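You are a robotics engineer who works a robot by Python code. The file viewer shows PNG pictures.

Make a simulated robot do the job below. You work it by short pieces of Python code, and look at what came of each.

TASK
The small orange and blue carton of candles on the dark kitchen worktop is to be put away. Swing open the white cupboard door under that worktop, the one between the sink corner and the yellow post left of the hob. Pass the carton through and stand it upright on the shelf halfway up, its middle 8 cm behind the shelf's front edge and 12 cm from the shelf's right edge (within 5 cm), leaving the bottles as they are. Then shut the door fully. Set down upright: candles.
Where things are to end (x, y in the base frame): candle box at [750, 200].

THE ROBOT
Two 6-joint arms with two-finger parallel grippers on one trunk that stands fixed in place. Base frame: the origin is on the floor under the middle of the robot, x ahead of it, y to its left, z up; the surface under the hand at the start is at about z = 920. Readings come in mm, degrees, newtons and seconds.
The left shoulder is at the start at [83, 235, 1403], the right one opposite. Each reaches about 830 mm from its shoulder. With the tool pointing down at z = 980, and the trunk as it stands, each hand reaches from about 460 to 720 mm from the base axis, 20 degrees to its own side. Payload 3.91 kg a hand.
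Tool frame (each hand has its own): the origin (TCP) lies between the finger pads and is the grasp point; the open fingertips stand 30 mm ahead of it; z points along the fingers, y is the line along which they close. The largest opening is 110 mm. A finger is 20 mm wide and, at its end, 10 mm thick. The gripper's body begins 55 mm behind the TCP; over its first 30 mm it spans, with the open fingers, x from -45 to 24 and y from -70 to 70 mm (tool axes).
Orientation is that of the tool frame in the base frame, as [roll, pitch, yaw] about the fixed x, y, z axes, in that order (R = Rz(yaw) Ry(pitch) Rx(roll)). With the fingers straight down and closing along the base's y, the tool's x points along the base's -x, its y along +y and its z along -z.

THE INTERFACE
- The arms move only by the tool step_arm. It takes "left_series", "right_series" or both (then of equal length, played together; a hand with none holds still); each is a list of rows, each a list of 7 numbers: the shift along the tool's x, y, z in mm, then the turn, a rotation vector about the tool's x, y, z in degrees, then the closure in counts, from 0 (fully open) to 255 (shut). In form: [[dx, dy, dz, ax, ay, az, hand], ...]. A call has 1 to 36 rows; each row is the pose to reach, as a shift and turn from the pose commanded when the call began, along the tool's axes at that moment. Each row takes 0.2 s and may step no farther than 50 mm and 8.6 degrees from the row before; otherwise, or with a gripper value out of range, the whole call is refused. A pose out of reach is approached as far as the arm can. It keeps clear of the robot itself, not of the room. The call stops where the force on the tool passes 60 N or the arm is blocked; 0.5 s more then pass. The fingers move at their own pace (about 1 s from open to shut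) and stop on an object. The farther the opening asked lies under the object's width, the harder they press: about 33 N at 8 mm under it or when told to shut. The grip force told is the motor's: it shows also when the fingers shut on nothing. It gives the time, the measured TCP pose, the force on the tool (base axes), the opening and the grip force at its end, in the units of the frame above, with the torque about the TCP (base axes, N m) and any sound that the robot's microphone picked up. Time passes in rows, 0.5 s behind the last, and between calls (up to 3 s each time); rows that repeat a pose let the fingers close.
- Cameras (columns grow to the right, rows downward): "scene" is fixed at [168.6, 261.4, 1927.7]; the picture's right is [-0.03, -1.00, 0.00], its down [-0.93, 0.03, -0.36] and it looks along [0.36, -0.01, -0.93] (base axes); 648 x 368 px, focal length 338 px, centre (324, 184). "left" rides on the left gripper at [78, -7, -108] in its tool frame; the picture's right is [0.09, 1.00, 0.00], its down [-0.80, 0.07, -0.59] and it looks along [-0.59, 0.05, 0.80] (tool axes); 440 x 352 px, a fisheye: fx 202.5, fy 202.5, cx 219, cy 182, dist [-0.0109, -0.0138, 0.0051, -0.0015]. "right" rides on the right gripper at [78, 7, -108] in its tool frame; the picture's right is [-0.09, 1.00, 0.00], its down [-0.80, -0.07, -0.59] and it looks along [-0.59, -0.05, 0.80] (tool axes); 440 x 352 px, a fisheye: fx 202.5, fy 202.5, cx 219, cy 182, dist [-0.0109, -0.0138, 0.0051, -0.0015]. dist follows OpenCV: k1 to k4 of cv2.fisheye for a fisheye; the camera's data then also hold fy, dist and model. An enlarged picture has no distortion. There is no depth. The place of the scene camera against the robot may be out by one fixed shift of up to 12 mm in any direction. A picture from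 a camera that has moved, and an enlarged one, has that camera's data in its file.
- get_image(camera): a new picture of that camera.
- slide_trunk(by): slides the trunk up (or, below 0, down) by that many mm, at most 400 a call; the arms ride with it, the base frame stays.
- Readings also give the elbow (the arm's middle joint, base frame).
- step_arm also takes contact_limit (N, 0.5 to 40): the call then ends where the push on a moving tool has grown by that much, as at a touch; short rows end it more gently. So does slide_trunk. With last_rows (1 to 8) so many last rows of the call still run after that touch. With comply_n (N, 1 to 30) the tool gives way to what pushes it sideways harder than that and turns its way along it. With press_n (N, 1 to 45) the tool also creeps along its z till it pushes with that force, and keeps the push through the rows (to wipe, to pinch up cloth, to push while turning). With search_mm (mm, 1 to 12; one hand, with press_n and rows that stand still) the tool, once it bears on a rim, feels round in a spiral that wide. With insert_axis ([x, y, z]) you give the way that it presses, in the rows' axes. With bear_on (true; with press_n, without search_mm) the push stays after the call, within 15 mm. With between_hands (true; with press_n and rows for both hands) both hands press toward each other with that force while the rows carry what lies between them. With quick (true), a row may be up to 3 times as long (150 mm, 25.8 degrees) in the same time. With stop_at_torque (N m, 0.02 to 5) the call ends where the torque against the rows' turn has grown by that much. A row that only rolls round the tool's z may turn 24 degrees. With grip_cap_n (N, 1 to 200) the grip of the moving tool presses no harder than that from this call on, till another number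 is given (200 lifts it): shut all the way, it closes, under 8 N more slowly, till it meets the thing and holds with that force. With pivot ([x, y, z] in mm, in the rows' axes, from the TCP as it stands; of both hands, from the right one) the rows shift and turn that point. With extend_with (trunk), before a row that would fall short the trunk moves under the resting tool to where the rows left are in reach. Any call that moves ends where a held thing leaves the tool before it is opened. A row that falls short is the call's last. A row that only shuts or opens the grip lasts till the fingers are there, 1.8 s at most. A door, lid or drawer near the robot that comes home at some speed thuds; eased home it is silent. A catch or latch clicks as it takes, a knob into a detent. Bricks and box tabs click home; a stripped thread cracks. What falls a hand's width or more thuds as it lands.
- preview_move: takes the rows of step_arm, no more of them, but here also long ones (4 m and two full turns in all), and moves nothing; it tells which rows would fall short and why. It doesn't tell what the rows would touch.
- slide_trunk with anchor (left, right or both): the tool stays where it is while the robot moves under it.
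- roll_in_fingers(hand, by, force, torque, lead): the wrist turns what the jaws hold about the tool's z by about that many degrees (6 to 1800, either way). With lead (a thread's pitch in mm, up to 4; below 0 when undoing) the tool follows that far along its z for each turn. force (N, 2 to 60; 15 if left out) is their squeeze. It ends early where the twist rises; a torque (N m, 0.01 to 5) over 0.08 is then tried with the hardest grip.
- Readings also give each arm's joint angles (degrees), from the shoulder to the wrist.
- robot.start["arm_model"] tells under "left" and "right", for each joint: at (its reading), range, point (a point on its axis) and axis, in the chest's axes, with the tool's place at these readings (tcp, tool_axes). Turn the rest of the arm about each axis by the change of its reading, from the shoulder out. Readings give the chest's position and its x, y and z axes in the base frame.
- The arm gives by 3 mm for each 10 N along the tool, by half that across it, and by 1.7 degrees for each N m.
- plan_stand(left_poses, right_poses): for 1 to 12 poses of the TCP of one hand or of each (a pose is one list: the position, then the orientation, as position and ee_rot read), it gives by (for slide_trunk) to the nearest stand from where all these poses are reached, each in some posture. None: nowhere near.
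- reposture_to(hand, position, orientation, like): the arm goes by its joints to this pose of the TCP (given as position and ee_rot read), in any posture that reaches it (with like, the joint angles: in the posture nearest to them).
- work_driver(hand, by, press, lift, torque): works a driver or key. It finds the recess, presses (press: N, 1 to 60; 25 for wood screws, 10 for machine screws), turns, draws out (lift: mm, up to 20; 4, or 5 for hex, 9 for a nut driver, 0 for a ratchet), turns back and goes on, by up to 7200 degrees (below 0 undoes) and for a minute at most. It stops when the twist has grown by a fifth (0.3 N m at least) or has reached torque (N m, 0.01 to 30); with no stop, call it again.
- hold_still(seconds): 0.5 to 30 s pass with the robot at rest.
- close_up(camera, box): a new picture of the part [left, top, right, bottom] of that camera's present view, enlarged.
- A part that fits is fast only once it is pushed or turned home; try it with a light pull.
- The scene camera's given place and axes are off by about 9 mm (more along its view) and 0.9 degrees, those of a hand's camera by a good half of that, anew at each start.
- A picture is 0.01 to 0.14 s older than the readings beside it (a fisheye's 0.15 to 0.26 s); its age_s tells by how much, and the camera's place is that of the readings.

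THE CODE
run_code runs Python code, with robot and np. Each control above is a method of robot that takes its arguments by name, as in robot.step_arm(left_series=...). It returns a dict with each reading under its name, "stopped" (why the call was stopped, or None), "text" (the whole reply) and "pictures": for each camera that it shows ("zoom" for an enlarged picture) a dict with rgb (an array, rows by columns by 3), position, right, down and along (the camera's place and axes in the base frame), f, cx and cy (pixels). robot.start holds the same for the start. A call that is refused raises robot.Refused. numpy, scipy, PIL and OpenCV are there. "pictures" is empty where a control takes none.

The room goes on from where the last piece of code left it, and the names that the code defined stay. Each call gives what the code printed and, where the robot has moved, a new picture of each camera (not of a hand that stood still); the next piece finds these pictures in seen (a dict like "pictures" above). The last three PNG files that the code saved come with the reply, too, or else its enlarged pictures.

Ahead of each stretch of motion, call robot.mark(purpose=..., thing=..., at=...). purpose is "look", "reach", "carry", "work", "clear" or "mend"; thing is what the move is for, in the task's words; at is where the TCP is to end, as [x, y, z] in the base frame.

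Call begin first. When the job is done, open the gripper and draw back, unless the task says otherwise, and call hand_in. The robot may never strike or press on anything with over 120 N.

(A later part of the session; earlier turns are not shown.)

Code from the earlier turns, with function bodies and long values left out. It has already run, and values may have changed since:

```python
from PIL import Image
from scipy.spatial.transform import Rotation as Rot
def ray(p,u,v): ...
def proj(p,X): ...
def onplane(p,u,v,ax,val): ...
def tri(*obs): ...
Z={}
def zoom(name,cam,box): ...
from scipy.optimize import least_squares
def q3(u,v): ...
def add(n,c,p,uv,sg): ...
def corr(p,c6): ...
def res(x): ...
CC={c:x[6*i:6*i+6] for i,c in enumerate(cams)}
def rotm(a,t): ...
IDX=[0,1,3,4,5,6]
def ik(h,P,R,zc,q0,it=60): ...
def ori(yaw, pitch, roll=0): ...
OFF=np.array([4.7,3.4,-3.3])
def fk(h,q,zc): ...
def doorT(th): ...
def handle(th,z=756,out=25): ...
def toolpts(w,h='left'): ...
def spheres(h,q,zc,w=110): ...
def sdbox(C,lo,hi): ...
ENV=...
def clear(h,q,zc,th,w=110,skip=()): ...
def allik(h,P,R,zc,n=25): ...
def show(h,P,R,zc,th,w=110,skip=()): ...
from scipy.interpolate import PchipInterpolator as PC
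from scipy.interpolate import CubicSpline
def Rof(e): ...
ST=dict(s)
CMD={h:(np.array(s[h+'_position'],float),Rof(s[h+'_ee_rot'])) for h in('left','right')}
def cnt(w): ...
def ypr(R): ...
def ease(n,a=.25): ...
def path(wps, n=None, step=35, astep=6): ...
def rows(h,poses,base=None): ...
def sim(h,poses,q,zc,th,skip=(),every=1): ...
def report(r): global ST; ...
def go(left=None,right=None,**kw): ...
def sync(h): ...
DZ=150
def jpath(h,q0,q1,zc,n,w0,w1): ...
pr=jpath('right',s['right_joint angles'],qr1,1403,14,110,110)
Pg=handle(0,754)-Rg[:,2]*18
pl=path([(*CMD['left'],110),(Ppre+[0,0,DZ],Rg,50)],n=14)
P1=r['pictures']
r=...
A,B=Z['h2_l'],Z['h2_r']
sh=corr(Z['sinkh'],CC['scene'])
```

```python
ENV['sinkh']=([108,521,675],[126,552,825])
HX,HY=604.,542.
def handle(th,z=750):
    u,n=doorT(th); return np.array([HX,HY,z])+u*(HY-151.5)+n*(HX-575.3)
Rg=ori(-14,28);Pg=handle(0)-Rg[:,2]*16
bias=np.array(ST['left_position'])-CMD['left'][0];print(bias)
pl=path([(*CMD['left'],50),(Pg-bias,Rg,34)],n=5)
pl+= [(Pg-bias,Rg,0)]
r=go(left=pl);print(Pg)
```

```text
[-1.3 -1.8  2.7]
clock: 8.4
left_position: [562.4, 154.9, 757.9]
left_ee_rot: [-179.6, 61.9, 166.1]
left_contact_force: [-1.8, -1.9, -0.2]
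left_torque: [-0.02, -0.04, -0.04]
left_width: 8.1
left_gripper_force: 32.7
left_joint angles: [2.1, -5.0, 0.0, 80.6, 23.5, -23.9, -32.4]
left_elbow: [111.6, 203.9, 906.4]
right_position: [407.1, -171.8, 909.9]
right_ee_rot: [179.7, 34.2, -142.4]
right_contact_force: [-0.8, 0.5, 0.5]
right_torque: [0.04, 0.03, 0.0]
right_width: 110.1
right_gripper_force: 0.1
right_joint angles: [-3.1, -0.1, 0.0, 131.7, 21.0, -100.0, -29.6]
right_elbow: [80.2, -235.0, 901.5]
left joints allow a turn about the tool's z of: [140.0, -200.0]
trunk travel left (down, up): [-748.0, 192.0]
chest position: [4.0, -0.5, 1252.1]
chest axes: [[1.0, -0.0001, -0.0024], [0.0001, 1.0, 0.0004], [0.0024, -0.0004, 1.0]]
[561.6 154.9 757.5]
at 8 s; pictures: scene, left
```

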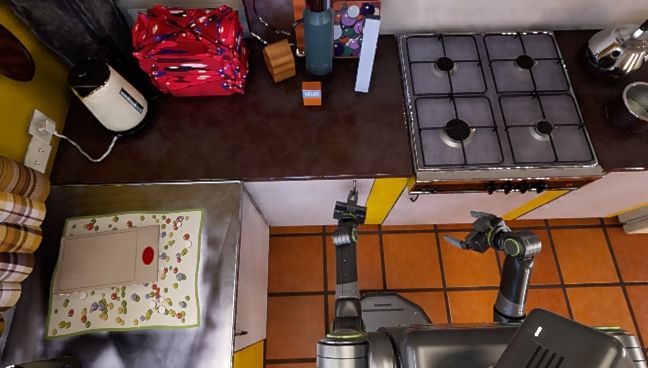

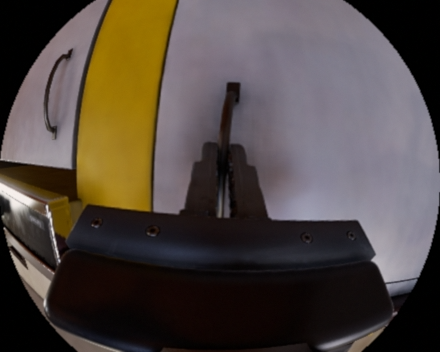

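```python
zoom('g_r','right',[255,125,345,205]);zoom('g_s','scene',[325,170,385,230])
yawf=PC([0,22,42,64],[-14,-28,-27,-15])
def arcpose(t,w=0): 
    R=ori(float(yawf(t)),28);return (handle(t)-R[:,2]*16-bias,R,w)
ths=list(range(0,65,4))
sim('left',[(arcpose(t)[0]+bias,arcpose(t)[1],8) for t in ths],ST['left_joint angles'],1253,ths,('fingerdoor',))
print(robot.preview_move(left_series=rows('left',[arcpose(t) for t in ths]))['text'])
```

```text
g_r (440, 440, 3) 773.0 -139.3 299.4
g_s (368, 648, 3) 2074.5 133.9 85.9
0 [562. 155. 758.] [-14.  28.] [  1.  -6.  81.  23. -24. -32.] e0 dq1 el [114. 204. 902.] [('trunk', (44, 'upper')), ('post', (52, 'finger'))]
1 [535. 159. 758.] [-18.  28.] [ -3.  -5.  86.  32. -27. -42.] e0 dq10 el [ 89. 211. 900.] [('trunk', (51, 'upper')), ('door', (53, 'body'))]
2 [508. 164. 758.] [-21.  28.] [ -6.  -3.  89.  40. -30. -50.] e0 dq8 el [ 66. 219. 900.] [('door', (53, 'body')), ('trunk', (59, 'upper'))]
3 [482. 172. 758.] [-24.  28.] [-10.  -1.  93.  46. -33. -56.] e0 dq6 el [ 44. 229. 902.] [('door', (55, 'body')), ('trunk', (68, 'upper'))]
4 [456. 181. 758.] [-27.  28.] [-13.   0.  95.  51. -35. -60.] e0 dq5 el [ 22. 240. 905.] [('door', (57, 'body')), ('trunk', (68, 'upper'))]
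5 [431. 191. 758.] [-28.  28.] [-17.   2.  98.  56. -36. -63.] e0 dq4 el [ -1. 250. 910.] [('door', (60, 'body')), ('trunk', (68, 'upper'))]
6 [406. 204. 758.] [-28.  28.] [-20.   4. 100.  60. -35. -66.] e0 dq4 el [-23. 259. 916.] [('door', (64, 'body')), ('trunk', (68, 'upper'))]
7 [383. 217. 758.] [-28.  28.] [-24.   6. 102.  64. -35. -68.] e0 dq4 el [-44. 270. 924.] [('trunk', (67, 'upper')), ('door', (69, 'body'))]
8 [360. 233. 758.] [-28.  28.] [-27.   9. 103.  69. -34. -71.] e0 dq5 el [-64. 284. 934.] [('door', (64, 'body')), ('trunk', (67, 'upper'))]
9 [339. 249. 758.] [-27.  28.] [-30.  12. 103.  75. -32. -75.] e0 dq6 el [-82. 299. 946.] [('door', (59, 'body')), ('trunk', (67, 'upper'))]
10 [318. 268. 758.] [-27.  28.] [-33.  15. 104.  82. -31. -79.] e0 dq7 el [-98. 316. 958.] [('door', (54, 'body')), ('trunk', (67, 'upper'))]
11 [299. 287. 758.] [-27.  28.] [-35.  18. 103.  90. -29. -85.] e0 dq8 el [-111.  334.  972.] [('door', (49, 'body')), ('trunk', (67, 'upper'))]
12 [282. 308. 758.] [-25.  28.] [-38.  21. 102.  99. -27. -91.] e0 dq9 el [-123.  350.  986.] [('door', (42, 'body')), ('trunk', (67, 'upper'))]
13 [266. 330. 758.] [-24.  28.] [-40.  24. 101. 109. -26. -98.] e0 dq10 el [-133.  364. 1001.] [('door', (35, 'body')), ('trunk', (67, 'upper'))]
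14 [251. 353. 758.] [-21.  28.] [ -42.   27.  100.  120.  -24. -106.] e0 dq11 el [-141.  377. 1014.] [('door', (27, 'body')), ('sinkh', (66, 'fore'))]
15 [238. 376. 758.] [-18.  28.] [ -44.   29.   98.  131.  -23. -114.] e0 dq12 el [-146.  388. 1027.] [('door', (18, 'body')), ('sinkh', (55, 'fore'))]
16 [227. 400. 758.] [-15.  28.] [ -45.   32.   97.  143.  -22. -122.] e0 dq12 el [-150.  399. 1038.] [('door', (10, 'body')), ('sinkh', (36, 'body'))]
every row is in reach
at 8 s; pictures: scene, g_r.png, g_s.png
```

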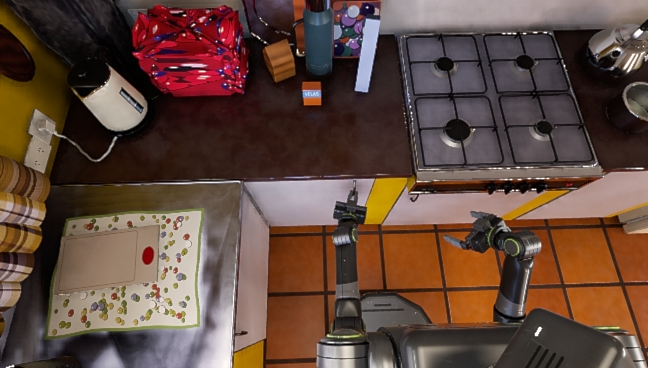

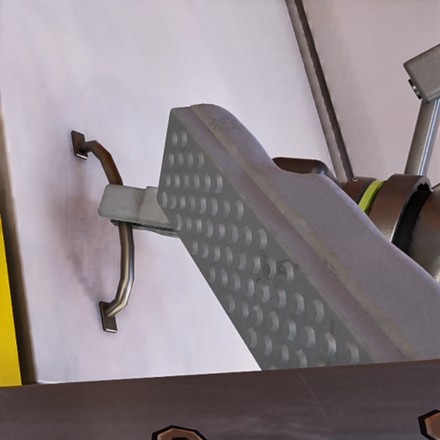

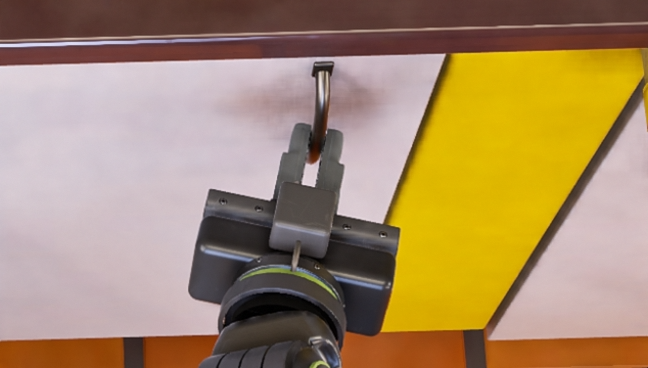

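```python
yawf=PC([0,22,42,65],[-14,-28,-28,-19])
robot.mark(purpose='work',thing='white cupboard door',at=[float(v) for v in arcpose(64)[0]])
ths=[.4,1.2,2.5,4.5,7,10,13.5,17,20.5,24,27,29.5,31.2,32]
r=go(left=[arcpose(t) for t in ths]);print(CMD['left'][0])
```

```text
clock: 11.6
left_position: [360.5, 232.1, 758.7]
left_ee_rot: [-180.0, 62.2, 151.7]
left_contact_force: [-1.1, -1.8, 1.9]
left_torque: [-0.06, 0.02, -0.13]
left_width: 8.2
left_gripper_force: 32.4
left_joint angles: [-26.3, 9.5, 0.0, 101.7, 70.7, -33.5, -72.5]
left_elbow: [-64.3, 288.2, 936.0]
right_position: [407.2, -171.5, 909.9]
right_ee_rot: [179.7, 34.2, -142.3]
right_contact_force: [0.1, -0.7, -0.1]
right_torque: [-0.01, -0.03, 0.02]
right_width: 110.1
right_gripper_force: 0.1
right_joint angles: [-3.0, -0.1, 0.0, 131.4, 21.0, -100.0, -29.5]
right_elbow: [83.4, -233.2, 901.6]
left joints allow a turn about the tool's z of: [100.0, -240.0]
trunk travel left (down, up): [-748.0, 192.0]
chest position: [0.9, 0.1, 1252.3]
chest axes: [[1.0, 0.0, -0.0012], [0.0, 1.0, 0.0], [0.0012, 0.0, 1.0]]
[361.5 234.5 754.8]
at 12 s; pictures: scene, left
```

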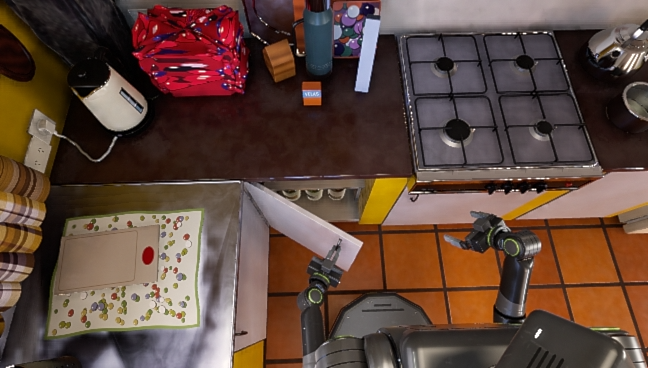

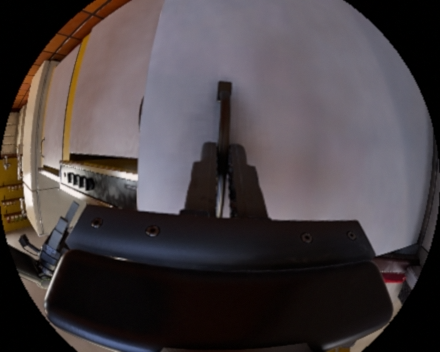

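```python
zoom('g_s2','scene',[295,225,375,300]);zoom('in_s','scene',[240,170,400,280])
p=robot.get_image(camera='right')['pictures']['right'];Image.fromarray(p['rgb']).resize((1320,1056),Image.LANCZOS).save('r3.png');Z['r3']=p
```

```text
g_s2 (368, 648, 3) 1659.6 270.0 -201.2
in_s (368, 648, 3) 1131.6 337.4 46.8
at 12 s; pictures: g_s2.png, in_s.png, r3.png
```

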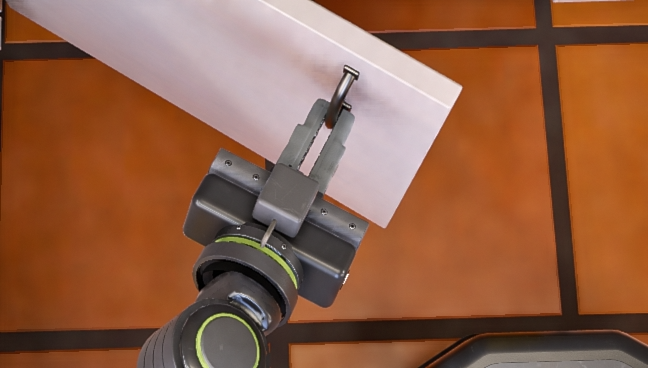

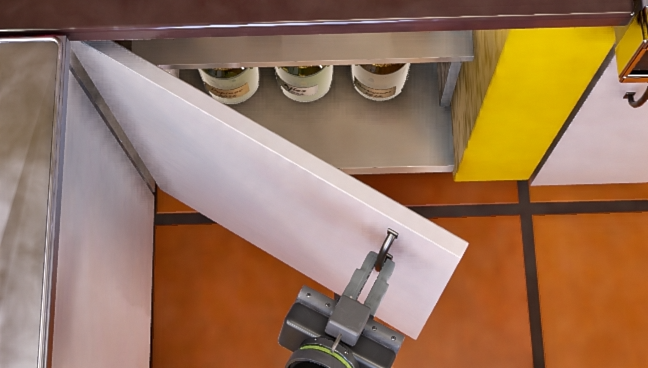

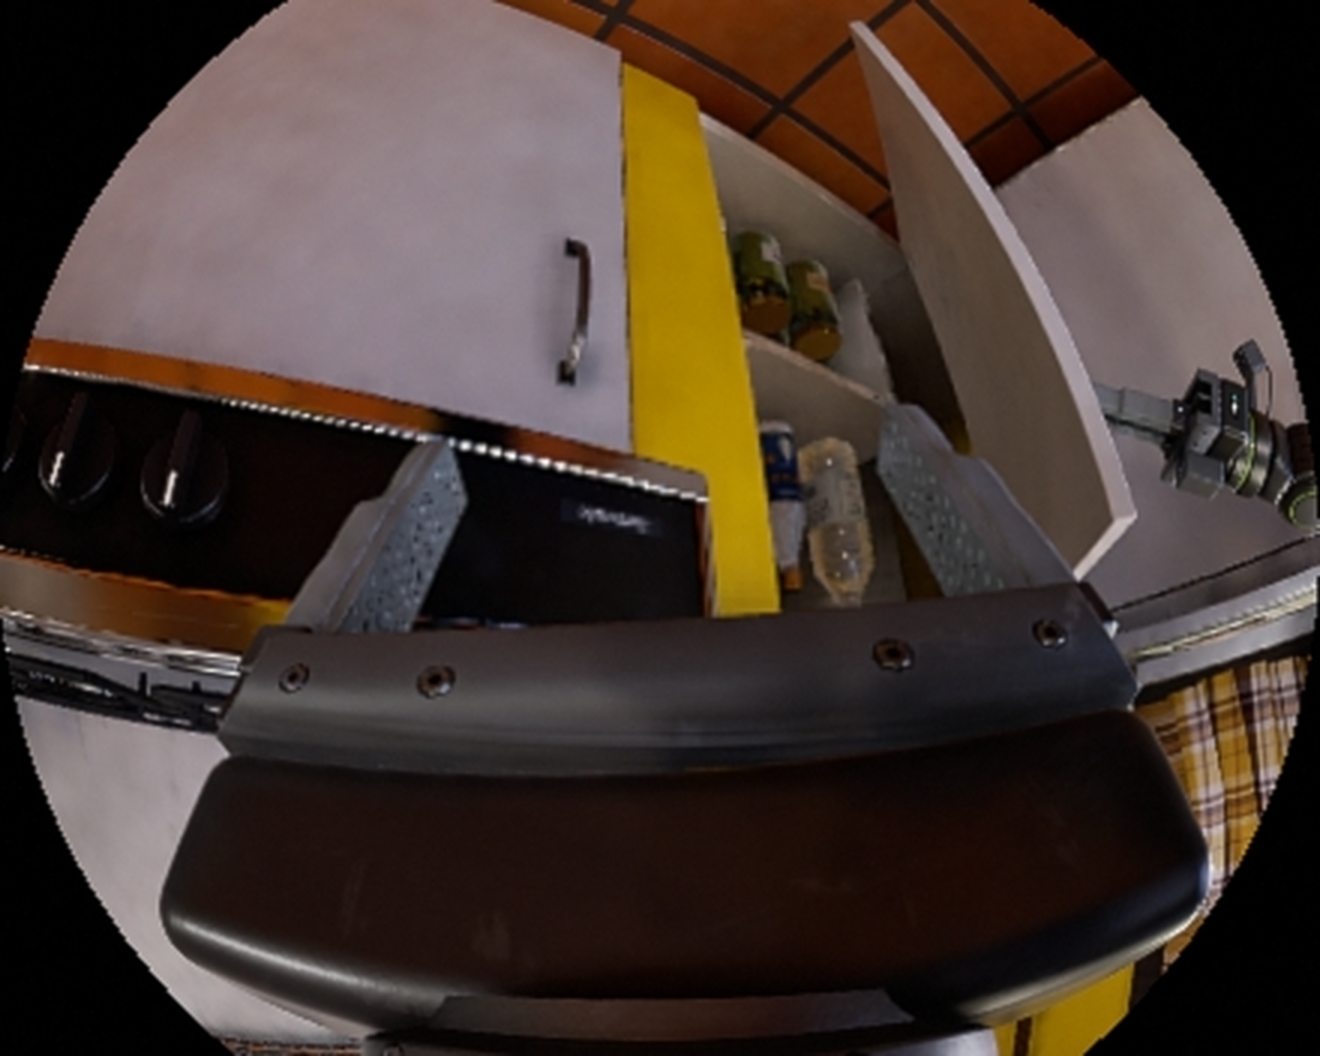

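```python
def toolpts(w,h='left'):
    L=[]
    for x in(-14,14):
        for y in(-47,-24,0,24,47):
            for z in(-65,-105): L.append((x,y,z,10,'body'))
    for y in(-9,9):
        for z in(-65,-100): L.append((-36,y,z,10,'body'))
    for sg in(-1,1): L.append((0,sg*(w/2+5),-65,12,'body'))
    for z in(-130,-160): L.append((0,0,z,38,'flange'))
    L+= [(82,-7,-115,22,'cam'),(55,-7,-125,15,'cam')]
    for sg in(-1,1):
        for z in(25,10,-10,-30,-48):
            for x in(-5,5): L.append((x,sg*(w/2+(5 if z>15 else 8)),z,5 if z>15 else 8,'finger'))
    return np.array([l[:3] for l in L],float),np.array([l[3] for l in L],float),[l[4] for l in L]
gs=corr(Z['g_s2'],CC['scene'])
print('door top corners',tri((gs,450,107),(Z['r3'],*q3(1137,517))),tri((gs,462,86),(Z['r3'],*q3(1116,518))))
u,n=doorT(32);print('model',np.array([HX,HY,0])+u*456+n*4.5)
yawf=PC([0,22,42,65],[-14,-28,-28,-20])
ths=[32.7,34.2,36.5,39.5,43,46.5,50,53.5,56.5,59.3,61.6,63.3,64.4,65]
sim('left',[(arcpose(t)[0]+bias,arcpose(t)[1],8) for t in ths],ST['left_joint angles'],1253,ths,('fingerdoor',),every=4)
r=go(left=[arcpose(t) for t in ths]);print(CMD['left'][0])
```

```text
door top corners (array([357.5, 153.1, 857.9]), [1.8, 1.8]) (array([370.9, 144.3, 855.8]), [2.1, 2.1])
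model [358.5 157.7   0. ]
0 [356. 236. 758.] [-28.  28.] [-28.   9. 103.  70. -34. -72.] e0 dq1 el [-67. 288. 936.] [('trunk', (67, 'upper')), ('door', (67, 'body'))]
4 [304. 283. 758.] [-28.  28.] [-34.  18. 103.  89. -30. -84.] e0 dq7 el [-106.  333.  969.] [('door', (64, 'body')), ('trunk', (67, 'upper'))]
8 [250. 356. 758.] [-24.  28.] [ -41.   29.   99.  121.  -27. -107.] e0 dq8 el [-136.  388. 1017.] [('door', (44, 'body')), ('sinkh', (54, 'fore'))]
12 [226. 404. 758.] [-20.  28.] [ -44.   34.   94.  141.  -27. -121.] e0 dq3 el [-142.  413. 1041.] [('sinktop', (26, 'fore')), ('sinkh', (29, 'fore'))]
13 [225. 408. 758.] [-20.  28.] [ -44.   34.   94.  143.  -27. -122.] e0 dq1 el [-142.  415. 1043.] [('sinktop', (23, 'fore')), ('sinkh', (28, 'fore'))]
clock: 14.8
left_position: [219.5, 408.8, 757.7]
left_ee_rot: [-179.8, 62.0, 159.5]
left_contact_force: [-9.1, -3.8, 1.0]
left_torque: [-0.02, 0.07, -0.25]
left_width: 8.2
left_gripper_force: 33.7
left_joint angles: [-43.6, 34.9, 0.0, 93.0, 142.6, -28.3, -122.1]
left_elbow: [-144.1, 414.7, 1041.9]
right_position: [404.4, -171.7, 909.8]
right_ee_rot: [179.8, 34.2, -142.3]
right_contact_force: [-0.5, 0.2, 0.2]
right_torque: [-0.02, -0.01, 0.06]
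right_width: 110.1
right_gripper_force: 0.0
right_joint angles: [-2.9, 0.0, 0.0, 131.4, 21.0, -99.9, -29.5]
right_elbow: [83.4, -233.2, 901.6]
left joints allow a turn about the tool's z of: [50.0, -290.0]
trunk travel left (down, up): [-748.0, 192.0]
chest position: [0.4, 1.4, 1252.0]
chest axes: [[1.0, 0.0001, 0.0006], [-0.0001, 1.0, -0.0004], [-0.0006, 0.0004, 1.0]]
[226.  409.6 754.8]
at 15 s; pictures: scene, left
```

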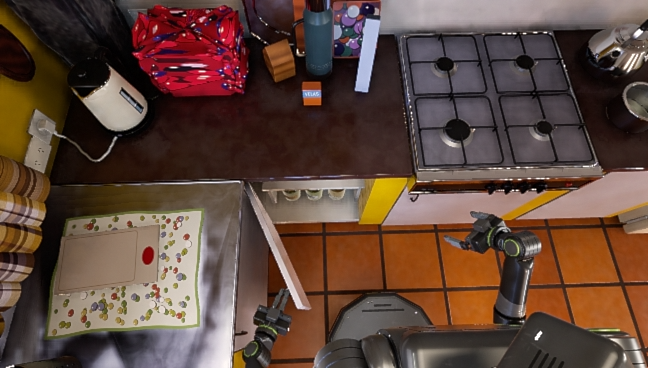

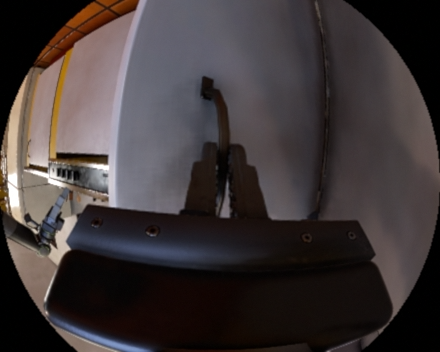

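```python
zoom('g_s3','scene',[230,270,330,366]);zoom('in_s2','scene',[250,170,390,235]);zoom('in_r','right',[225,60,345,210])
```

```text
g_s3 (368, 648, 3) 1296.6 492.7 -329.7
in_s2 (368, 648, 3) 1565.6 342.5 98.4
in_r (440, 440, 3) 439.0 22.8 368.6
at 15 s; pictures: g_s3.png, in_s2.png, in_r.png
```

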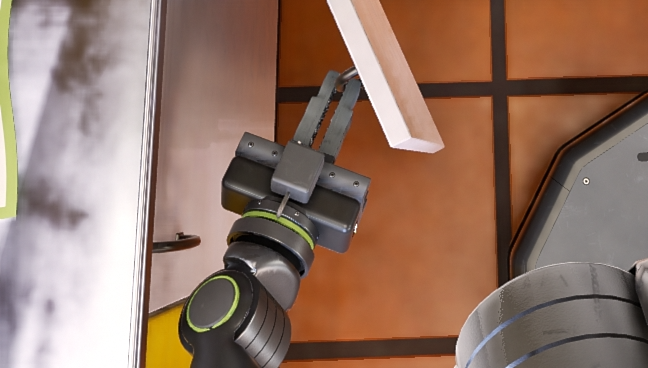

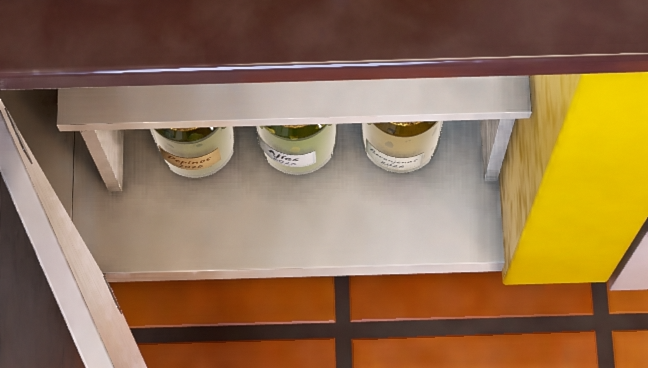

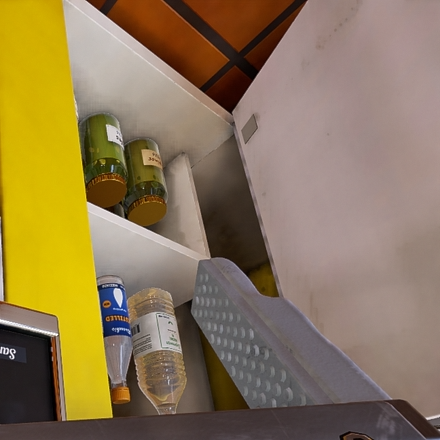

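```python
I=corr(Z['in_s2'],CC['scene']);J=Z['in_r']
def liney(a,b):
    (o1,d1),(o2,d2)=ray(*a),ray(*b);t=np.linalg.solve(np.c_[d1[[0,2]],-d2[[0,2]]],(o2-o1)[[0,2]]);return o1+d1*t[0],o2+d2*t[1]
print('top edge',liney((I,300,118),(J,88,211)),liney((I,100,124),(J,198,261)))
print('bot edge',liney((I,300,125),(J,87,202)),liney((I,100,130),(J,205,255)))
zs=liney((I,300,118),(J,88,211))[0][2]
print('corners',onplane(I,531,112,2,zs),onplane(I,56,125,2,zs))
print('bottles',onplane(J,108,277,2,zs),onplane(J,150,289,2,zs))
g3=corr(Z['g_s3'],CC['scene']);print('door corners',onplane(g3,391,146,2,858),onplane(g3,411,137,2,858))
u,n=doorT(65);print('model',np.array([HX,HY,0])+u*456+n*4.5)
CH0=np.array([0.4+3,1.4+2,1252])
print(fk('left',ST['left_joint angles'],1252)[0],ST['left_position'])
```

```text
top edge (array([684.3, 302. , 522.3]), array([684.3, 157.7, 522.3])) (array([682.7, 492.8, 527. ]), array([682.7, 420.2, 527. ]))
bot edge (array([682.4, 302.5, 508. ]), array([682.4, 155.9, 508. ])) (array([685.8, 496.7, 501.7]), array([685.8, 453.2, 501.7]))
corners [683.3  80.5 522.3] [684.7 535.6 522.3]
bottles [808.6 318.8 522.3] [801.2 428.9 522.3]
door corners [182.9 353.7 858. ] [189.1 338.1 858. ]
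model [188.8 353.4   0. ]
[218.6 408.  754.2] [219.5, 408.8, 757.7]
at 15 s; pictures: none, as the robot has not moved
```

```python
import time
CH0=np.array([4.5,3.5,1252]);OFF[2]=0.
ENV['shelf']=([680,80,503],[1100,536,525])
DTOP=860
def dists(h,q,zc,th,w):
    C,r,nm=spheres(h,q,zc,w)
    D=[sdbox(C,*ENV[k])-r for k in('top','rail','post','sinktop','sink','sinkh','shelf')]
    D.append(sdbox(C,*ENV['trunk'])-r+10)
    u,n=doorT(th);E=C-np.array([HX,HY,0])
    D.append(sdbox(np.c_[E@u,E@n,E[:,2]],[0,-14,190],[462,5,DTOP])-r)
    return np.min(D,axis=0)
def clear(h,q,zc,th,w=110,skip=()):
    C,r,nm=spheres(h,q,zc,w);out={}
    for k,(lo,hi) in ENV.items():
        if k in skip: continue
        d=sdbox(C,lo,hi)-r;i=d.argmin();out[k]=(round(float(d[i])),nm[i])
    u,n=doorT(th);E=C-np.array([HX,HY,0])
    d=sdbox(np.c_[E@u,E@n,E[:,2]],[0,-14,190],[462,5,DTOP])-r
    if 'fingerdoor' in skip: d=np.where(np.array(nm)=='finger',999,d)
    i=d.argmin();out['door']=(round(float(d[i])),nm[i])
    return sorted(out.items(),key=lambda a:a[1][0])
P0=np.array(ST['left_position']);R0=CMD['left'][1]
Pb=P0-R0[:,2]*24+R0[:,1]*1.5
Rc=ori(0,32);Pc=np.array([866,294,968.]);Pcp=Pc-Rc[:,2]*90
for name,mid in dict(a=[([192,410,830],ori(-16,38),24),([205,400,915],ori(-12,42),40),([340,360,985],ori(-6,36),80),([560,310,1020],ori(0,32),95)],
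                     b=[([190,405,830],ori(-16,32),24),([205,390,925],ori(-14,34),40),([350,350,975],ori(-8,32),80),([560,310,1015],ori(0,32),95)]).items():
    pl=path([(Pb,R0,16)]+mid+[(Pcp,Rc,95)],step=38)
    print(name);sim('left',pl,ST['left_joint angles'],1252,65)
```

```text
-22. -121.] e0 dq5 el [-165.  432. 1085.] [('sinktop', (12, 'fore')), ('sinkh', (20, 'body'))]
2 [194. 413. 801.] [-18.  34.] [ -53.   42.  106.  140.  -16. -112.] e0 dq8 el [-170.  441. 1104.] [('sinktop', (19, 'fore')), ('door', (20, 'finger'))]
3 [192. 411. 822.] [-16.  37.] [-56.  46. 113. 129. -10. -98.] e0 dq14 el [-172.  455. 1128.] [('door', (18, 'finger')), ('sinktop', (27, 'fore'))]
4 [193. 408. 850.] [-15.  39.] [-60.  51. 120.  98.  -4. -62.] e0 dq35 el [-168.  476. 1159.] [('door', (13, 'finger')), ('sinktop', (38, 'body'))]
5 [198. 404. 886.] [-13.  41.] [ -64.   60.  127.  151.    7. -109.] e0 dq53 el [-147.  507. 1205.] [('door', (11, 'finger')), ('sinktop', (48, 'body'))]
6 [205. 400. 916.] [-12.  42.] [-66.  70. 133. 136.  16. -87.] e17 dq22 el [-109.  537. 1238.] [('door', (36, 'finger')), ('trunk', (62, 'upper'))]
7 [223. 393. 937.] [-10.  41.] [-66.  76. 138. 139.  23. -84.] e16 dq7 el [ -82.  551. 1254.] [('door', (58, 'finger')), ('trunk', (62, 'upper'))]
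8 [253. 383. 955.] [-9. 40.] [-63.  78. 141. 150.  28. -91.] e0 dq11 el [ -67.  558. 1251.] [('trunk', (63, 'upper')), ('door', (72, 'finger'))]
9 [290. 373. 970.] [-8. 38.] [ -53.   74.  143.  164.   33. -107.] e17 dq16 el [ -62.  557. 1215.] [('trunk', (63, 'upper')), ('door', (95, 'finger'))]
10 [327. 364. 981.] [-6. 36.] [ -41.   67.  144.  164.   41. -123.] e86 dq17 el [ -55.  548. 1159.] [('trunk', (64, 'upper')), ('door', (114, 'cam'))]
11 [359. 355. 990.] [-5. 35.] [ -31.   61.  144.  164.   51. -134.] e133 dq11 el [ -37.  533. 1106.] [('trunk', (64, 'upper')), ('sinktop', (120, 'cam'))]
12 [392. 346. 998.] [-4. 35.] [ -21.   53.  144.  164.   62. -142.] e160 dq11 el [  -7.  510. 1052.] [('trunk', (65, 'upper')), ('sinktop', (78, 'upper'))]
13 [ 426.  337. 1005.] [-3. 34.] [ -12.   44.  144.  164.   71. -148.] e168 dq9 el [  30.  479. 1006.] [('sinktop', (43, 'upper')), ('trunk', (65, 'upper'))]
14 [ 461.  328. 1011.] [-2. 33.] [  -5.   37.  143.  164.   76. -152.] e167 dq7 el [ 69. 446. 973.] [('sinktop', (42, 'upper')), ('trunk', (65, 'upper'))]
15 [ 496.  320. 1016.] [-1. 32.] [   2.   31.  138.  164.   79. -157.] e160 dq7 el [109. 417. 954.] [('sinktop', (62, 'upper')), ('trunk', (65, 'upper'))]
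16 [ 530.  314. 1019.] [-0. 32.] [   8.   27.  133.  164.   80. -161.] e151 dq6 el [146. 392. 946.] [('door', (52, 'upper')), ('trunk', (65, 'upper'))]
17 [ 565.  309. 1020.] [-0. 32.] [  13.   24.  126.  164.   79. -163.] e145 dq6 el [178. 375. 945.] [('door', (39, 'upper')), ('trunk', (65, 'upper'))]
18 [ 600.  306. 1020.] [-0. 32.] [  17.   22.  119.  164.   77. -166.] e141 dq7 el [207. 361. 950.] [('door', (40, 'upper')), ('trunk', (65, 'upper'))]
19 [ 635.  302. 1020.] [-0. 32.] [  22.   20.  112.  164.   75. -168.] e136 dq7 el [235. 348. 957.] [('door', (47, 'upper')), ('trunk', (65, 'upper'))]
20 [ 670.  299. 1020.] [-0. 32.] [  27.   19.  104.  164.   72. -169.] e133 dq8 el [261. 338. 968.] [('door', (61, 'upper')), ('trunk', (65, 'upper'))]
21 [ 703.  297. 1019.] [-0. 32.] [  31.   18.   96.  164.   68. -170.] e129 dq8 el [286. 329. 981.] [('trunk', (64, 'upper')), ('door', (79, 'upper'))]
22 [ 731.  295. 1018.] [-0. 32.] [  35.   18.   88.  164.   65. -171.] e127 dq7 el [306. 322. 994.] [('trunk', (64, 'upper')), ('top', (91, 'cam'))]
23 [ 753.  295. 1017.] [-0. 32.] [  38.   17.   82.  164.   62. -172.] e126 dq6 el [ 322.  316. 1007.] [('trunk', (64, 'upper')), ('top', (91, 'cam'))]
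24 [ 771.  294. 1017.] [-0. 32.] [  41.   17.   77.  164.   59. -172.] e124 dq5 el [ 335.  312. 1017.] [('trunk', (64, 'upper')), ('top', (90, 'cam'))]
25 [ 783.  294. 1016.] [-0. 32.] [  43.   17.   73.  164.   57. -172.] e122 dq4 el [ 343.  309. 1025.] [('trunk', (64, 'upper')), ('top', (89, 'cam'))]
26 [ 790.  294. 1016.] [-0. 32.] [  44.   17.   71.  164.   56. -172.] e122 dq2 el [ 348.  307. 1030.] [('trunk', (64, 'upper')), ('top', (88, 'cam'))]
b
0 [198. 416. 776.] [-19.  29.] [ -48.   38.   96.  150.  -27. -127.] e0 dq7 el [-161.  424. 1071.] [('sinktop', (12, 'fore')), ('sinkh', (18, 'body'))]
1 [195. 413. 788.] [-18.  30.] [ -50.   39.  100.  150.  -24. -126.] e0 dq4 el [-168.  428. 1083.] [('sinktop', (14, 'fore')), ('door', (19, 'finger'))]
2 [192. 410. 804.] [-17.  31.] [ -53.   41.  105.  151.  -19. -125.] e0 dq5 el [-175.  433. 1100.] [('door', (17, 'finger')), ('sinktop', (22, 'fore'))]
3 [190. 406. 826.] [-16.  32.] [ -57.   43.  111.  154.  -14. -125.] e0 dq6 el [-180.  443. 1122.] [('door', (13, 'finger')), ('sinktop', (30, 'fore'))]
4 [191. 401. 856.] [-15.  33.] [ -60.   48.  118.  164.   -9. -135.] e15 dq10 el [-179.  461. 1152.] [('door', (7, 'finger')), ('sinktop', (43, 'fore'))]
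5 [196. 396. 892.] [-15.  34.] [ -64.   56.  124.  164.   -5. -172.] e162 dq37 el [-165.  489. 1191.] [('door', (3, 'finger')), ('sinktop', (23, 'cam'))]
6 [204. 391. 922.] [-14.  34.] [-66.  64. 131.  97.  13. -54.] e18 dq118 el [-135.  518. 1221.] [('door', (45, 'finger')), ('trunk', (62, 'upper'))]
7 [219. 383. 939.] [-13.  34.] [-66.  67. 135. 115.  16. -70.] e12 dq18 el [-121.  529. 1231.] [('door', (60, 'finger')), ('trunk', (62, 'upper'))]
8 [249. 374. 951.] [-12.  33.] [-62.  68. 138. 140.  19. -91.] e0 dq25 el [-112.  533. 1217.] [('trunk', (63, 'upper')), ('door', (69, 'finger'))]
9 [288. 365. 961.] [-10.  33.] [ -52.   64.  140.  164.   25. -116.] e12 dq25 el [-100.  531. 1176.] [('trunk', (63, 'upper')), ('door', (84, 'cam'))]
10 [327. 355. 970.] [-9. 32.] [ -41.   59.  143.  164.   34. -134.] e85 dq18 el [ -82.  520. 1121.] [('trunk', (64, 'upper')), ('door', (96, 'cam'))]
11 [362. 347. 978.] [-8. 32.] [ -31.   53.  144.  164.   46. -142.] e126 dq11 el [ -56.  507. 1073.] [('trunk', (64, 'upper')), ('sinktop', (99, 'upper'))]
12 [395. 340. 987.] [-6. 32.] [ -22.   47.  144.  164.   57. -147.] e150 dq11 el [ -21.  489. 1030.] [('sinktop', (62, 'upper')), ('trunk', (65, 'upper'))]
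13 [429. 332. 995.] [-4. 32.] [ -14.   41.  144.  164.   66. -151.] e162 dq9 el [ 20. 464. 993.] [('sinktop', (41, 'upper')), ('trunk', (65, 'upper'))]
14 [ 463.  325. 1003.] [-3. 32.] [  -6.   35.  142.  164.   73. -155.] e163 dq8 el [ 63. 436. 966.] [('sinktop', (48, 'upper')), ('trunk', (65, 'upper'))]
15 [ 497.  319. 1010.] [-1. 32.] [   1.   30.  137.  164.   77. -158.] e157 dq7 el [106. 410. 950.] [('trunk', (65, 'upper')), ('sinktop', (67, 'upper'))]
16 [ 532.  313. 1014.] [-0. 32.] [   7.   26.  132.  164.   78. -161.] e149 dq6 el [143. 388. 943.] [('door', (49, 'upper')), ('trunk', (65, 'upper'))]
17 [ 566.  309. 1015.] [-0. 32.] [  12.   24.  125.  164.   78. -164.] e144 dq6 el [176. 372. 944.] [('door', (37, 'upper')), ('trunk', (65, 'upper'))]
18 [ 601.  306. 1015.] [-0. 32.] [  17.   22.  118.  164.   76. -166.] e139 dq7 el [205. 359. 948.] [('door', (38, 'upper')), ('trunk', (65, 'upper'))]
19 [ 636.  303. 1015.] [-0. 32.] [  22.   20.  111.  164.   74. -168.] e135 dq7 el [233. 347. 956.] [('door', (46, 'upper')), ('trunk', (65, 'upper'))]
20 [ 671.  300. 1016.] [-0. 32.] [  26.   19.  103.  164.   71. -169.] e132 dq8 el [260. 337. 967.] [('door', (60, 'upper')), ('trunk', (65, 'upper'))]
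21 [ 704.  297. 1016.] [-0. 32.] [  31.   18.   95.  164.   68. -170.] e129 dq8 el [285. 328. 980.] [('trunk', (64, 'upper')), ('door', (78, 'upper'))]
22 [ 731.  296. 1016.] [-0. 32.] [  35.   18.   88.  164.   65. -171.] e127 dq7 el [305. 322. 994.] [('trunk', (64, 'upper')), ('top', (89, 'cam'))]
23 [ 754.  295. 1016.] [-0. 32.] [  38.   17.   82.  164.   62. -172.] e125 dq6 el [ 322.  316. 1006.] [('trunk', (64, 'upper')), ('top', (89, 'cam'))]
24 [ 771.  294. 1016.] [-0. 32.] [  41.   17.   77.  164.   59. -172.] e124 dq5 el [ 334.  312. 1017.] [('trunk', (64, 'upper')), ('top', (89, 'cam'))]
25 [ 783.  294. 1016.] [-0. 32.] [  43.   17.   73.  164.   57. -172.] e122 dq4 el [ 343.  309. 1025.] [('trunk', (64, 'upper')), ('top', (88, 'cam'))]
26 [ 790.  294. 1016.] [-0. 32.] [  44.   17.   71.  164.   56. -172.] e122 dq2 el [ 348.  307. 1030.] [('trunk', (64, 'upper')), ('top', (88, 'cam'))]
at 15 s; pictures: none, as the robot has not moved
```

```python
from scipy.sparse import lil_matrix
def full(q6): q=np.zeros(7);q[IDX]=q6;return q
LO=np.array([-61,-12,8,-150,-110,-165.]);HI=np.array([160,75,138,154,-17,165.])
def optpath(qs,zc,th,wf,mf,N=14,extra=None,nfev=40,wj=(1.2,1.2,1.2,.9,.9,.9)):
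    qs=np.array([np.array(q)[IDX] for q in qs]);t=np.r_[0,np.cumsum(np.linalg.norm(np.diff(qs,axis=0),axis=1))];t/=t[-1]
    U=np.linspace(0,1,N+2);Q=np.array([np.interp(U,t,qs[:,j]) for j in range(6)]).T;Q[1:-1]=np.clip(Q[1:-1],LO+.1,HI-.1)
    def feat(q6,u):
        q=full(q6);P,R,pts,_=fk('left',q,zc)
        c=np.maximum(0,mf(u)-dists('left',q,zc,th,wf(u)))*6
        if extra: c=np.r_[c,extra(P,R,u)]
        return np.r_[q6*wj,P*.6,R[:,2]*110,R[:,1]*110],c
    def ev(x):
        Q[1:-1]=x.reshape(N,6);return [feat(q,u) for q,u in zip(Q,U)]
    D1=np.diff(np.eye(N+2),axis=0);D2=np.diff(np.eye(N+2),2,axis=0);D=np.vstack([D1,2*D2])
    def f(x):
        E=ev(x);F=np.array([e[0] for e in E]);return np.r_[(D@F).ravel(),np.concatenate([e[1] for e in E[1:-1]])]
    def jac(x):
        E=ev(x);nf=len(E[0][0]);nc=len(E[0][1]);J=np.zeros((len(D)*nf+N*nc,6*N))
        for k in range(1,N+1):
            for j in range(6):
                q=Q[k].copy();q[j]+=.02;a,b=feat(q,U[k]);col=6*(k-1)+j
                J[:len(D)*nf,col]=np.outer(D[:,k],(a-E[k][0])/.02).ravel();J[len(D)*nf+(k-1)*nc:len(D)*nf+k*nc,col]=(b-E[k][1])/.02
        return J
    so=least_squares(f,Q[1:-1].ravel().copy(),jac,bounds=(np.tile(LO,N),np.tile(HI,N)),max_nfev=nfev,ftol=1e-4)
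    ev(so.x);return Q.copy(),U,so.cost
def showQ(Q,U,zc,th,wf):
    for q,u in zip(Q,U):
        P,R,pts,_=fk('left',full(q),zc);print(np.round(P),np.round(ypr(R)),'roll%.0f'%np.degrees(np.arcsin(R[2,1])),np.round(q),np.round(pts[3]),clear('left',full(q),zc,th,wf(u))[:2])
qb,e=ik('left',Pb,ori(-19,29),1252,ST['left_joint angles']);qcp,e2=ik('left',Pcp,Rc,1252,[44,17,0,71,15,-56,0]);print(qb,e,qcp,e2)
wf=lambda u: float(np.interp(u,[0,.35,.8,1],[16,16,95,95]));mf=lambda u: float(np.interp(u,[0,.15,.3,1],[14,25,38,40]))
t0=time.time()
QA,U,c=optpath([qb,full([-58,55,125,90,-25,-60]),full([-30,50,137,40,-40,-10]),qcp],1252,65,wf,mf);print(c,time.time()-t0);showQ(QA,U,1252,65,wf)
```

```text
[ -47.4   37.     0.    95.2  148.7  -26.8 -125.9] 0.009112418088502564 [ 44.5  17.1   0.   66.3  12.9 -52.5   5. ] 0.003941219232550636
15440.9111415382 2.1765048503875732
[200. 417. 769.] [-19.  29.] roll0 [ -47.   37.   95.  149.  -27. -126.] [-158.  422. 1065.] [('sinktop', (14, 'fore')), ('sinkh', (17, 'body'))]
[163. 397. 780.] [-22.  35.] roll-4 [ -54.   39.  102.  138.  -25. -114.] [-180.  424. 1095.] [('door', (18, 'finger')), ('sinktop', (20, 'fore'))]
[136. 368. 793.] [-24.  38.] roll-7 [ -58.   39.  108.  124.  -25. -101.] [-197.  419. 1117.] [('door', (23, 'finger')), ('sinktop', (39, 'fore'))]
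[130. 331. 811.] [-27.  39.] roll-9 [-61.  37. 115. 109. -26. -87.] [-208.  407. 1125.] [('door', (29, 'finger')), ('trunk', (63, 'upper'))]
[142. 298. 834.] [-29.  39.] roll-11 [-61.  35. 122.  94. -28. -73.] [-213.  396. 1121.] [('door', (34, 'finger')), ('trunk', (63, 'upper'))]
[168. 276. 863.] [-30.  37.] roll-10 [-59.  34. 130.  81. -29. -57.] [-209.  394. 1110.] [('door', (37, 'body')), ('trunk', (63, 'upper'))]
[211. 263. 889.] [-30.  35.] roll-10 [-54.  34. 135.  69. -31. -42.] [-189.  401. 1084.] [('door', (38, 'body')), ('trunk', (63, 'upper'))]
[263. 258. 911.] [-29.  32.] roll-8 [-45.  34. 137.  59. -35. -28.] [-151.  410. 1046.] [('door', (50, 'cam')), ('trunk', (64, 'upper'))]
[321. 258. 929.] [-28.  30.] roll-7 [-34.  34. 137.  51. -40. -16.] [ -99.  416. 1007.] [('door', (38, 'cam')), ('trunk', (64, 'upper'))]
[384. 262. 945.] [-25.  29.] roll-6 [-23.  32. 134.  46. -45.  -8.] [-37. 416. 974.] [('door', (60, 'cam')), ('trunk', (65, 'upper'))]
[449. 269. 960.] [-22.  28.] roll-5 [-11.  30. 129.  41. -51.  -3.] [ 31. 410. 952.] [('trunk', (65, 'upper')), ('sinktop', (69, 'upper'))]
[516. 276. 973.] [-18.  27.] roll-4 [  0.  27. 121.  36. -55.  -1.] [100. 396. 942.] [('top', (39, 'finger')), ('trunk', (65, 'upper'))]
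[586. 283. 985.] [-14.  28.] roll-3 [ 11.  25. 111.  31. -58.   1.] [168. 378. 944.] [('door', (39, 'upper')), ('top', (41, 'finger'))]
[656. 288. 995.] [-10.  29.] roll-2 [ 22.  22.  99.  26. -59.   1.] [234. 355. 960.] [('door', (50, 'upper')), ('top', (51, 'finger'))]
[ 725.  292. 1005.] [-5. 30.] roll-1 [ 33.  19.  84.  19. -57.   3.] [294. 332. 989.] [('top', (50, 'cam')), ('trunk', (64, 'upper'))]
[ 790.  294. 1016.] [-0. 32.] roll0 [ 45.  17.  66.  13. -53.   5.] [ 350.  308. 1033.] [('trunk', (64, 'upper')), ('top', (65, 'cam'))]
at 15 s; pictures: none, as the robot has not moved
```

```python
def spheres(h,q,zc,w=110):
    P,R,pts,axs=fk(h,q,zc);C=[];r=[];nm=[]
    d=(pts[2]-pts[1]);d/=np.linalg.norm(d)
    for t in np.linspace(0,300,8): C.append(pts[1]+d*t);r.append(58-12*t/300);nm.append('upper')
    C.append(pts[3]);r.append(55);nm.append('elbow')
    for t in np.linspace(-.2,1,7): C.append(pts[4]*(1-t)+pts[5]*t);r.append(43);nm.append('fore')
    tp,tr,tn=toolpts(w,h)
    return np.vstack([C,P+tp@R.T]),np.r_[r,tr],nm+tn
mf=lambda u: float(np.interp(u,[0,.15,.3,.6,.75,1],[14,28,40,45,55,55]))
QA,U,c=optpath([full(q) for q in QA],1252,65,wf,mf);showQ(QA,U,1252,65,wf)
def Q2poses(Q,U,zc,wf,us):
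    cs=CubicSpline(U,Q);out=[]
    for u in us:
        P,R,_,_=fk('left',full(cs(u)),zc);out.append((P,Rot.from_matrix(R).as_matrix(),wf(u)))
    return out
def chk(rw):
    a=np.vstack([np.zeros(7),rw]);Rs=Rot.from_rotvec(np.radians(a[:,3:6]))
    print('n',len(rw),'steps',np.linalg.norm(np.diff(a[:,:3],axis=0),axis=1),'rot',np.degrees((Rs[:-1].inv()*Rs[1:]).magnitude()))
Pr=CMD['left'][0]-R0[:,2]*3.5
rel=[(Pr,R0,0),(Pr,R0,16),(Pr-R0[:,2]*9+R0[:,1]*.7,R0,16)]
v=np.r_[np.linspace(.55,1,4),np.ones(17),np.linspace(.9,.2,5)];us=np.r_[0,np.cumsum(v)/v.sum()]
plA=rel+Q2poses(QA,U,1252,wf,us)
chk(rows('left',plA));print(robot.preview_move(left_series=rows('left',plA))['text'])
```

```text
[200. 417. 769.] [-19.  29.] roll0 [ -47.   37.   95.  149.  -27. -126.] [-158.  422. 1065.] [('sinktop', (16, 'fore')), ('sinkh', (17, 'body'))]
[161. 397. 778.] [-22.  35.] roll-4 [ -54.   39.  101.  138.  -26. -114.] [-180.  424. 1096.] [('door', (20, 'finger')), ('sinktop', (21, 'fore'))]
[133. 368. 791.] [-25.  39.] roll-7 [ -58.   39.  108.  124.  -26. -102.] [-197.  418. 1117.] [('door', (25, 'finger')), ('sinktop', (39, 'fore'))]
[127. 332. 808.] [-28.  40.] roll-9 [-61.  37. 115. 109. -27. -88.] [-208.  407. 1124.] [('door', (32, 'finger')), ('trunk', (65, 'upper'))]
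[139. 298. 832.] [-30.  39.] roll-10 [-61.  35. 122.  94. -29. -74.] [-213.  396. 1121.] [('door', (37, 'finger')), ('trunk', (65, 'upper'))]
[164. 275. 862.] [-31.  38.] roll-10 [-60.  34. 130.  81. -30. -59.] [-210.  393. 1113.] [('door', (40, 'body')), ('trunk', (65, 'upper'))]
[205. 262. 891.] [-31.  36.] roll-8 [-55.  35. 135.  69. -32. -43.] [-191.  402. 1089.] [('door', (41, 'body')), ('trunk', (65, 'upper'))]
[257. 257. 914.] [-31.  33.] roll-7 [-46.  35. 138.  59. -35. -29.] [-154.  413. 1053.] [('door', (55, 'cam')), ('trunk', (66, 'upper'))]
[316. 258. 935.] [-29.  31.] roll-6 [-35.  35. 138.  51. -40. -17.] [-102.  424. 1015.] [('door', (44, 'cam')), ('trunk', (66, 'upper'))]
[378. 263. 954.] [-27.  29.] roll-4 [-23.  35. 135.  46. -45.  -8.] [-38. 429. 984.] [('sinktop', (57, 'elbow')), ('door', (65, 'cam'))]
[444. 272. 972.] [-24.  28.] roll-3 [-11.  34. 130.  42. -51.  -3.] [ 32. 428. 963.] [('sinktop', (49, 'elbow')), ('trunk', (67, 'upper'))]
[512. 283. 988.] [-20.  28.] roll-3 [  1.  32. 123.  40. -56.   0.] [103. 420. 955.] [('top', (54, 'finger')), ('sinktop', (54, 'elbow'))]
[ 583.  293. 1000.] [-16.  29.] roll-2 [ 12.  29. 112.  36. -60.   1.] [173. 402. 958.] [('door', (55, 'elbow')), ('top', (57, 'finger'))]
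[ 654.  298. 1008.] [-11.  30.] roll-2 [ 23.  25. 100.  30. -61.   1.] [238. 373. 970.] [('door', (55, 'elbow')), ('top', (64, 'finger'))]
[ 724.  298. 1012.] [-6. 31.] roll-1 [ 33.  21.  85.  22. -58.   2.] [297. 340. 994.] [('top', (59, 'cam')), ('trunk', (66, 'upper'))]
[ 790.  294. 1016.] [-0. 32.] roll0 [ 45.  17.  66.  13. -53.   5.] [ 350.  308. 1033.] [('top', (65, 'cam')), ('trunk', (66, 'upper'))]
n 30 steps [ 3.5  0.   9.  18.1 16.4 20.8 24.3 27.  26.8 27.6 28.3 29.8 32.  34.7
 36.9 39.1 41.1 42.7 44.1 45.2 46.2 47.  47.5 47.6 46.9 41.3 32.5 24.
 16.   8.3] rot [0.  0.  0.  1.4 2.8 3.4 3.7 3.7 2.8 2.2 1.5 0.9 1.4 1.9 2.1 2.1 2.2 2.2
 2.2 2.2 2.3 2.5 2.8 3.2 3.5 3.3 2.7 2.1 1.4 0.8]
every row is in reach
at 15 s; pictures: scene
```

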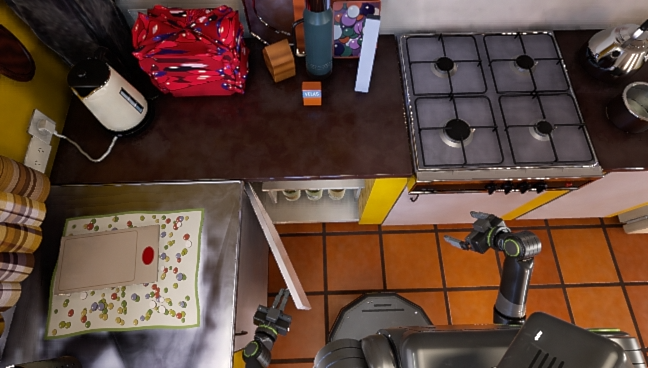

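```python
robot.mark(purpose='clear',thing='handle of the white cupboard door',at=[float(v) for v in plA[4][0]])
r=go(left=plA[:5]);print(CMD['left'][0])
zoom('g_s4','scene',[230,270,330,366]);g=corr(Z['g_s4'],CC['scene'])
```

```text
clock: 17.2
left_position: [186.5, 409.3, 774.5]
left_ee_rot: [-177.5, 59.0, 162.0]
left_contact_force: [0.2, -0.1, 0.1]
left_torque: [0.0, 0.01, 0.02]
left_width: 16.3
left_gripper_force: 0.0
left_joint angles: [-50.2, 37.5, 0.0, 98.3, 145.1, -25.9, -122.1]
left_elbow: [-167.5, 421.9, 1080.8]
right_position: [405.3, -171.0, 909.4]
right_ee_rot: [179.7, 34.1, -142.3]
right_contact_force: [0.4, -0.6, -0.5]
right_torque: [0.02, 0.01, -0.03]
right_width: 110.1
right_gripper_force: 0.1
right_joint angles: [-2.9, -0.1, 0.0, 131.4, 21.0, -100.0, -29.5]
right_elbow: [83.4, -233.2, 901.6]
left joints allow a turn about the tool's z of: [50.0, -290.0]
trunk travel left (down, up): [-748.0, 192.0]
chest position: [0.9, 0.8, 1253.3]
chest axes: [[1.0, 0.0, -0.0007], [0.0, 1.0, -0.0011], [0.0007, 0.0011, 1.0]]
[185.4 410.9 772.1]
g_s4 (368, 648, 3) 1296.6 492.7 -329.7
at 17 s; pictures: scene, left, g_s4.png
```

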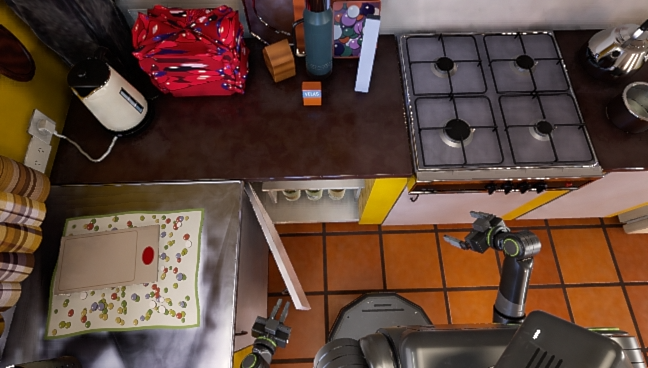

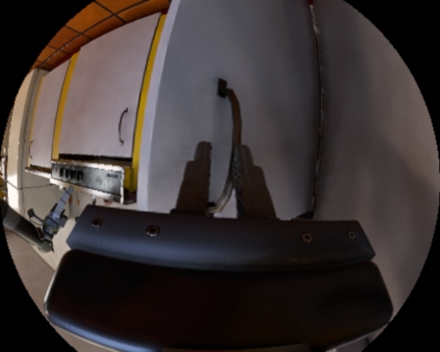

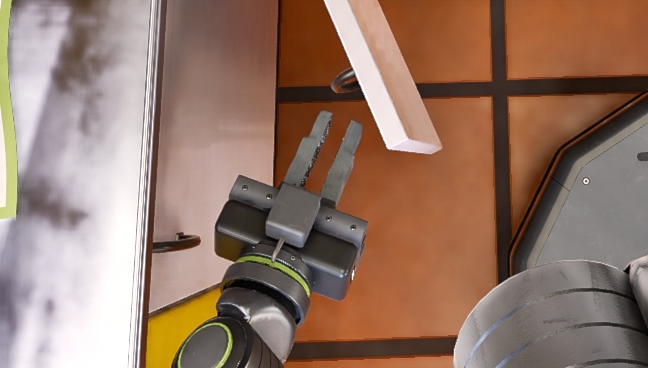

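```python
robot.mark(purpose='reach',thing='carton of candles',at=[float(v) for v in Pc])
r=go(left=plA[5:]);print(CMD['left'][0])
zoom('c_l','left',[140,70,300,220]);zoom('c_s','scene',[270,60,360,150])
```

```text
clock: 23.3
left_position: [787.6, 293.5, 1017.8]
left_ee_rot: [179.8, 58.0, 179.7]
left_contact_force: [-0.3, 0.8, 1.1]
left_torque: [0.0, -0.03, -0.01]
left_width: 93.2
left_gripper_force: 0.0
left_joint angles: [43.6, 17.2, 0.0, 69.0, 12.7, -54.1, 5.4]
left_elbow: [348.1, 310.1, 1028.7]
right_position: [406.3, -171.7, 908.7]
right_ee_rot: [179.7, 34.2, -142.3]
right_contact_force: [-0.7, -0.2, 0.6]
right_torque: [-0.02, -0.01, 0.0]
right_width: 110.1
right_gripper_force: 0.1
right_joint angles: [-3.3, -0.2, 0.0, 131.9, 21.0, -100.0, -29.6]
right_elbow: [76.6, -232.2, 899.9]
left joints allow a turn about the tool's z of: [170.0, -160.0]
trunk travel left (down, up): [-748.0, 192.0]
chest position: [4.3, 0.0, 1252.0]
chest axes: [[1.0, 0.0, -0.0037], [0.0, 1.0, -0.0005], [0.0037, 0.0005, 1.0]]
[ 789.7  294.  1015.7]
c_l (440, 440, 3) 463.2 216.6 327.5
c_s (368, 648, 3) 1383.0 360.8 507.0
at 23 s; pictures: scene, left, c_l.png, c_s.png
```

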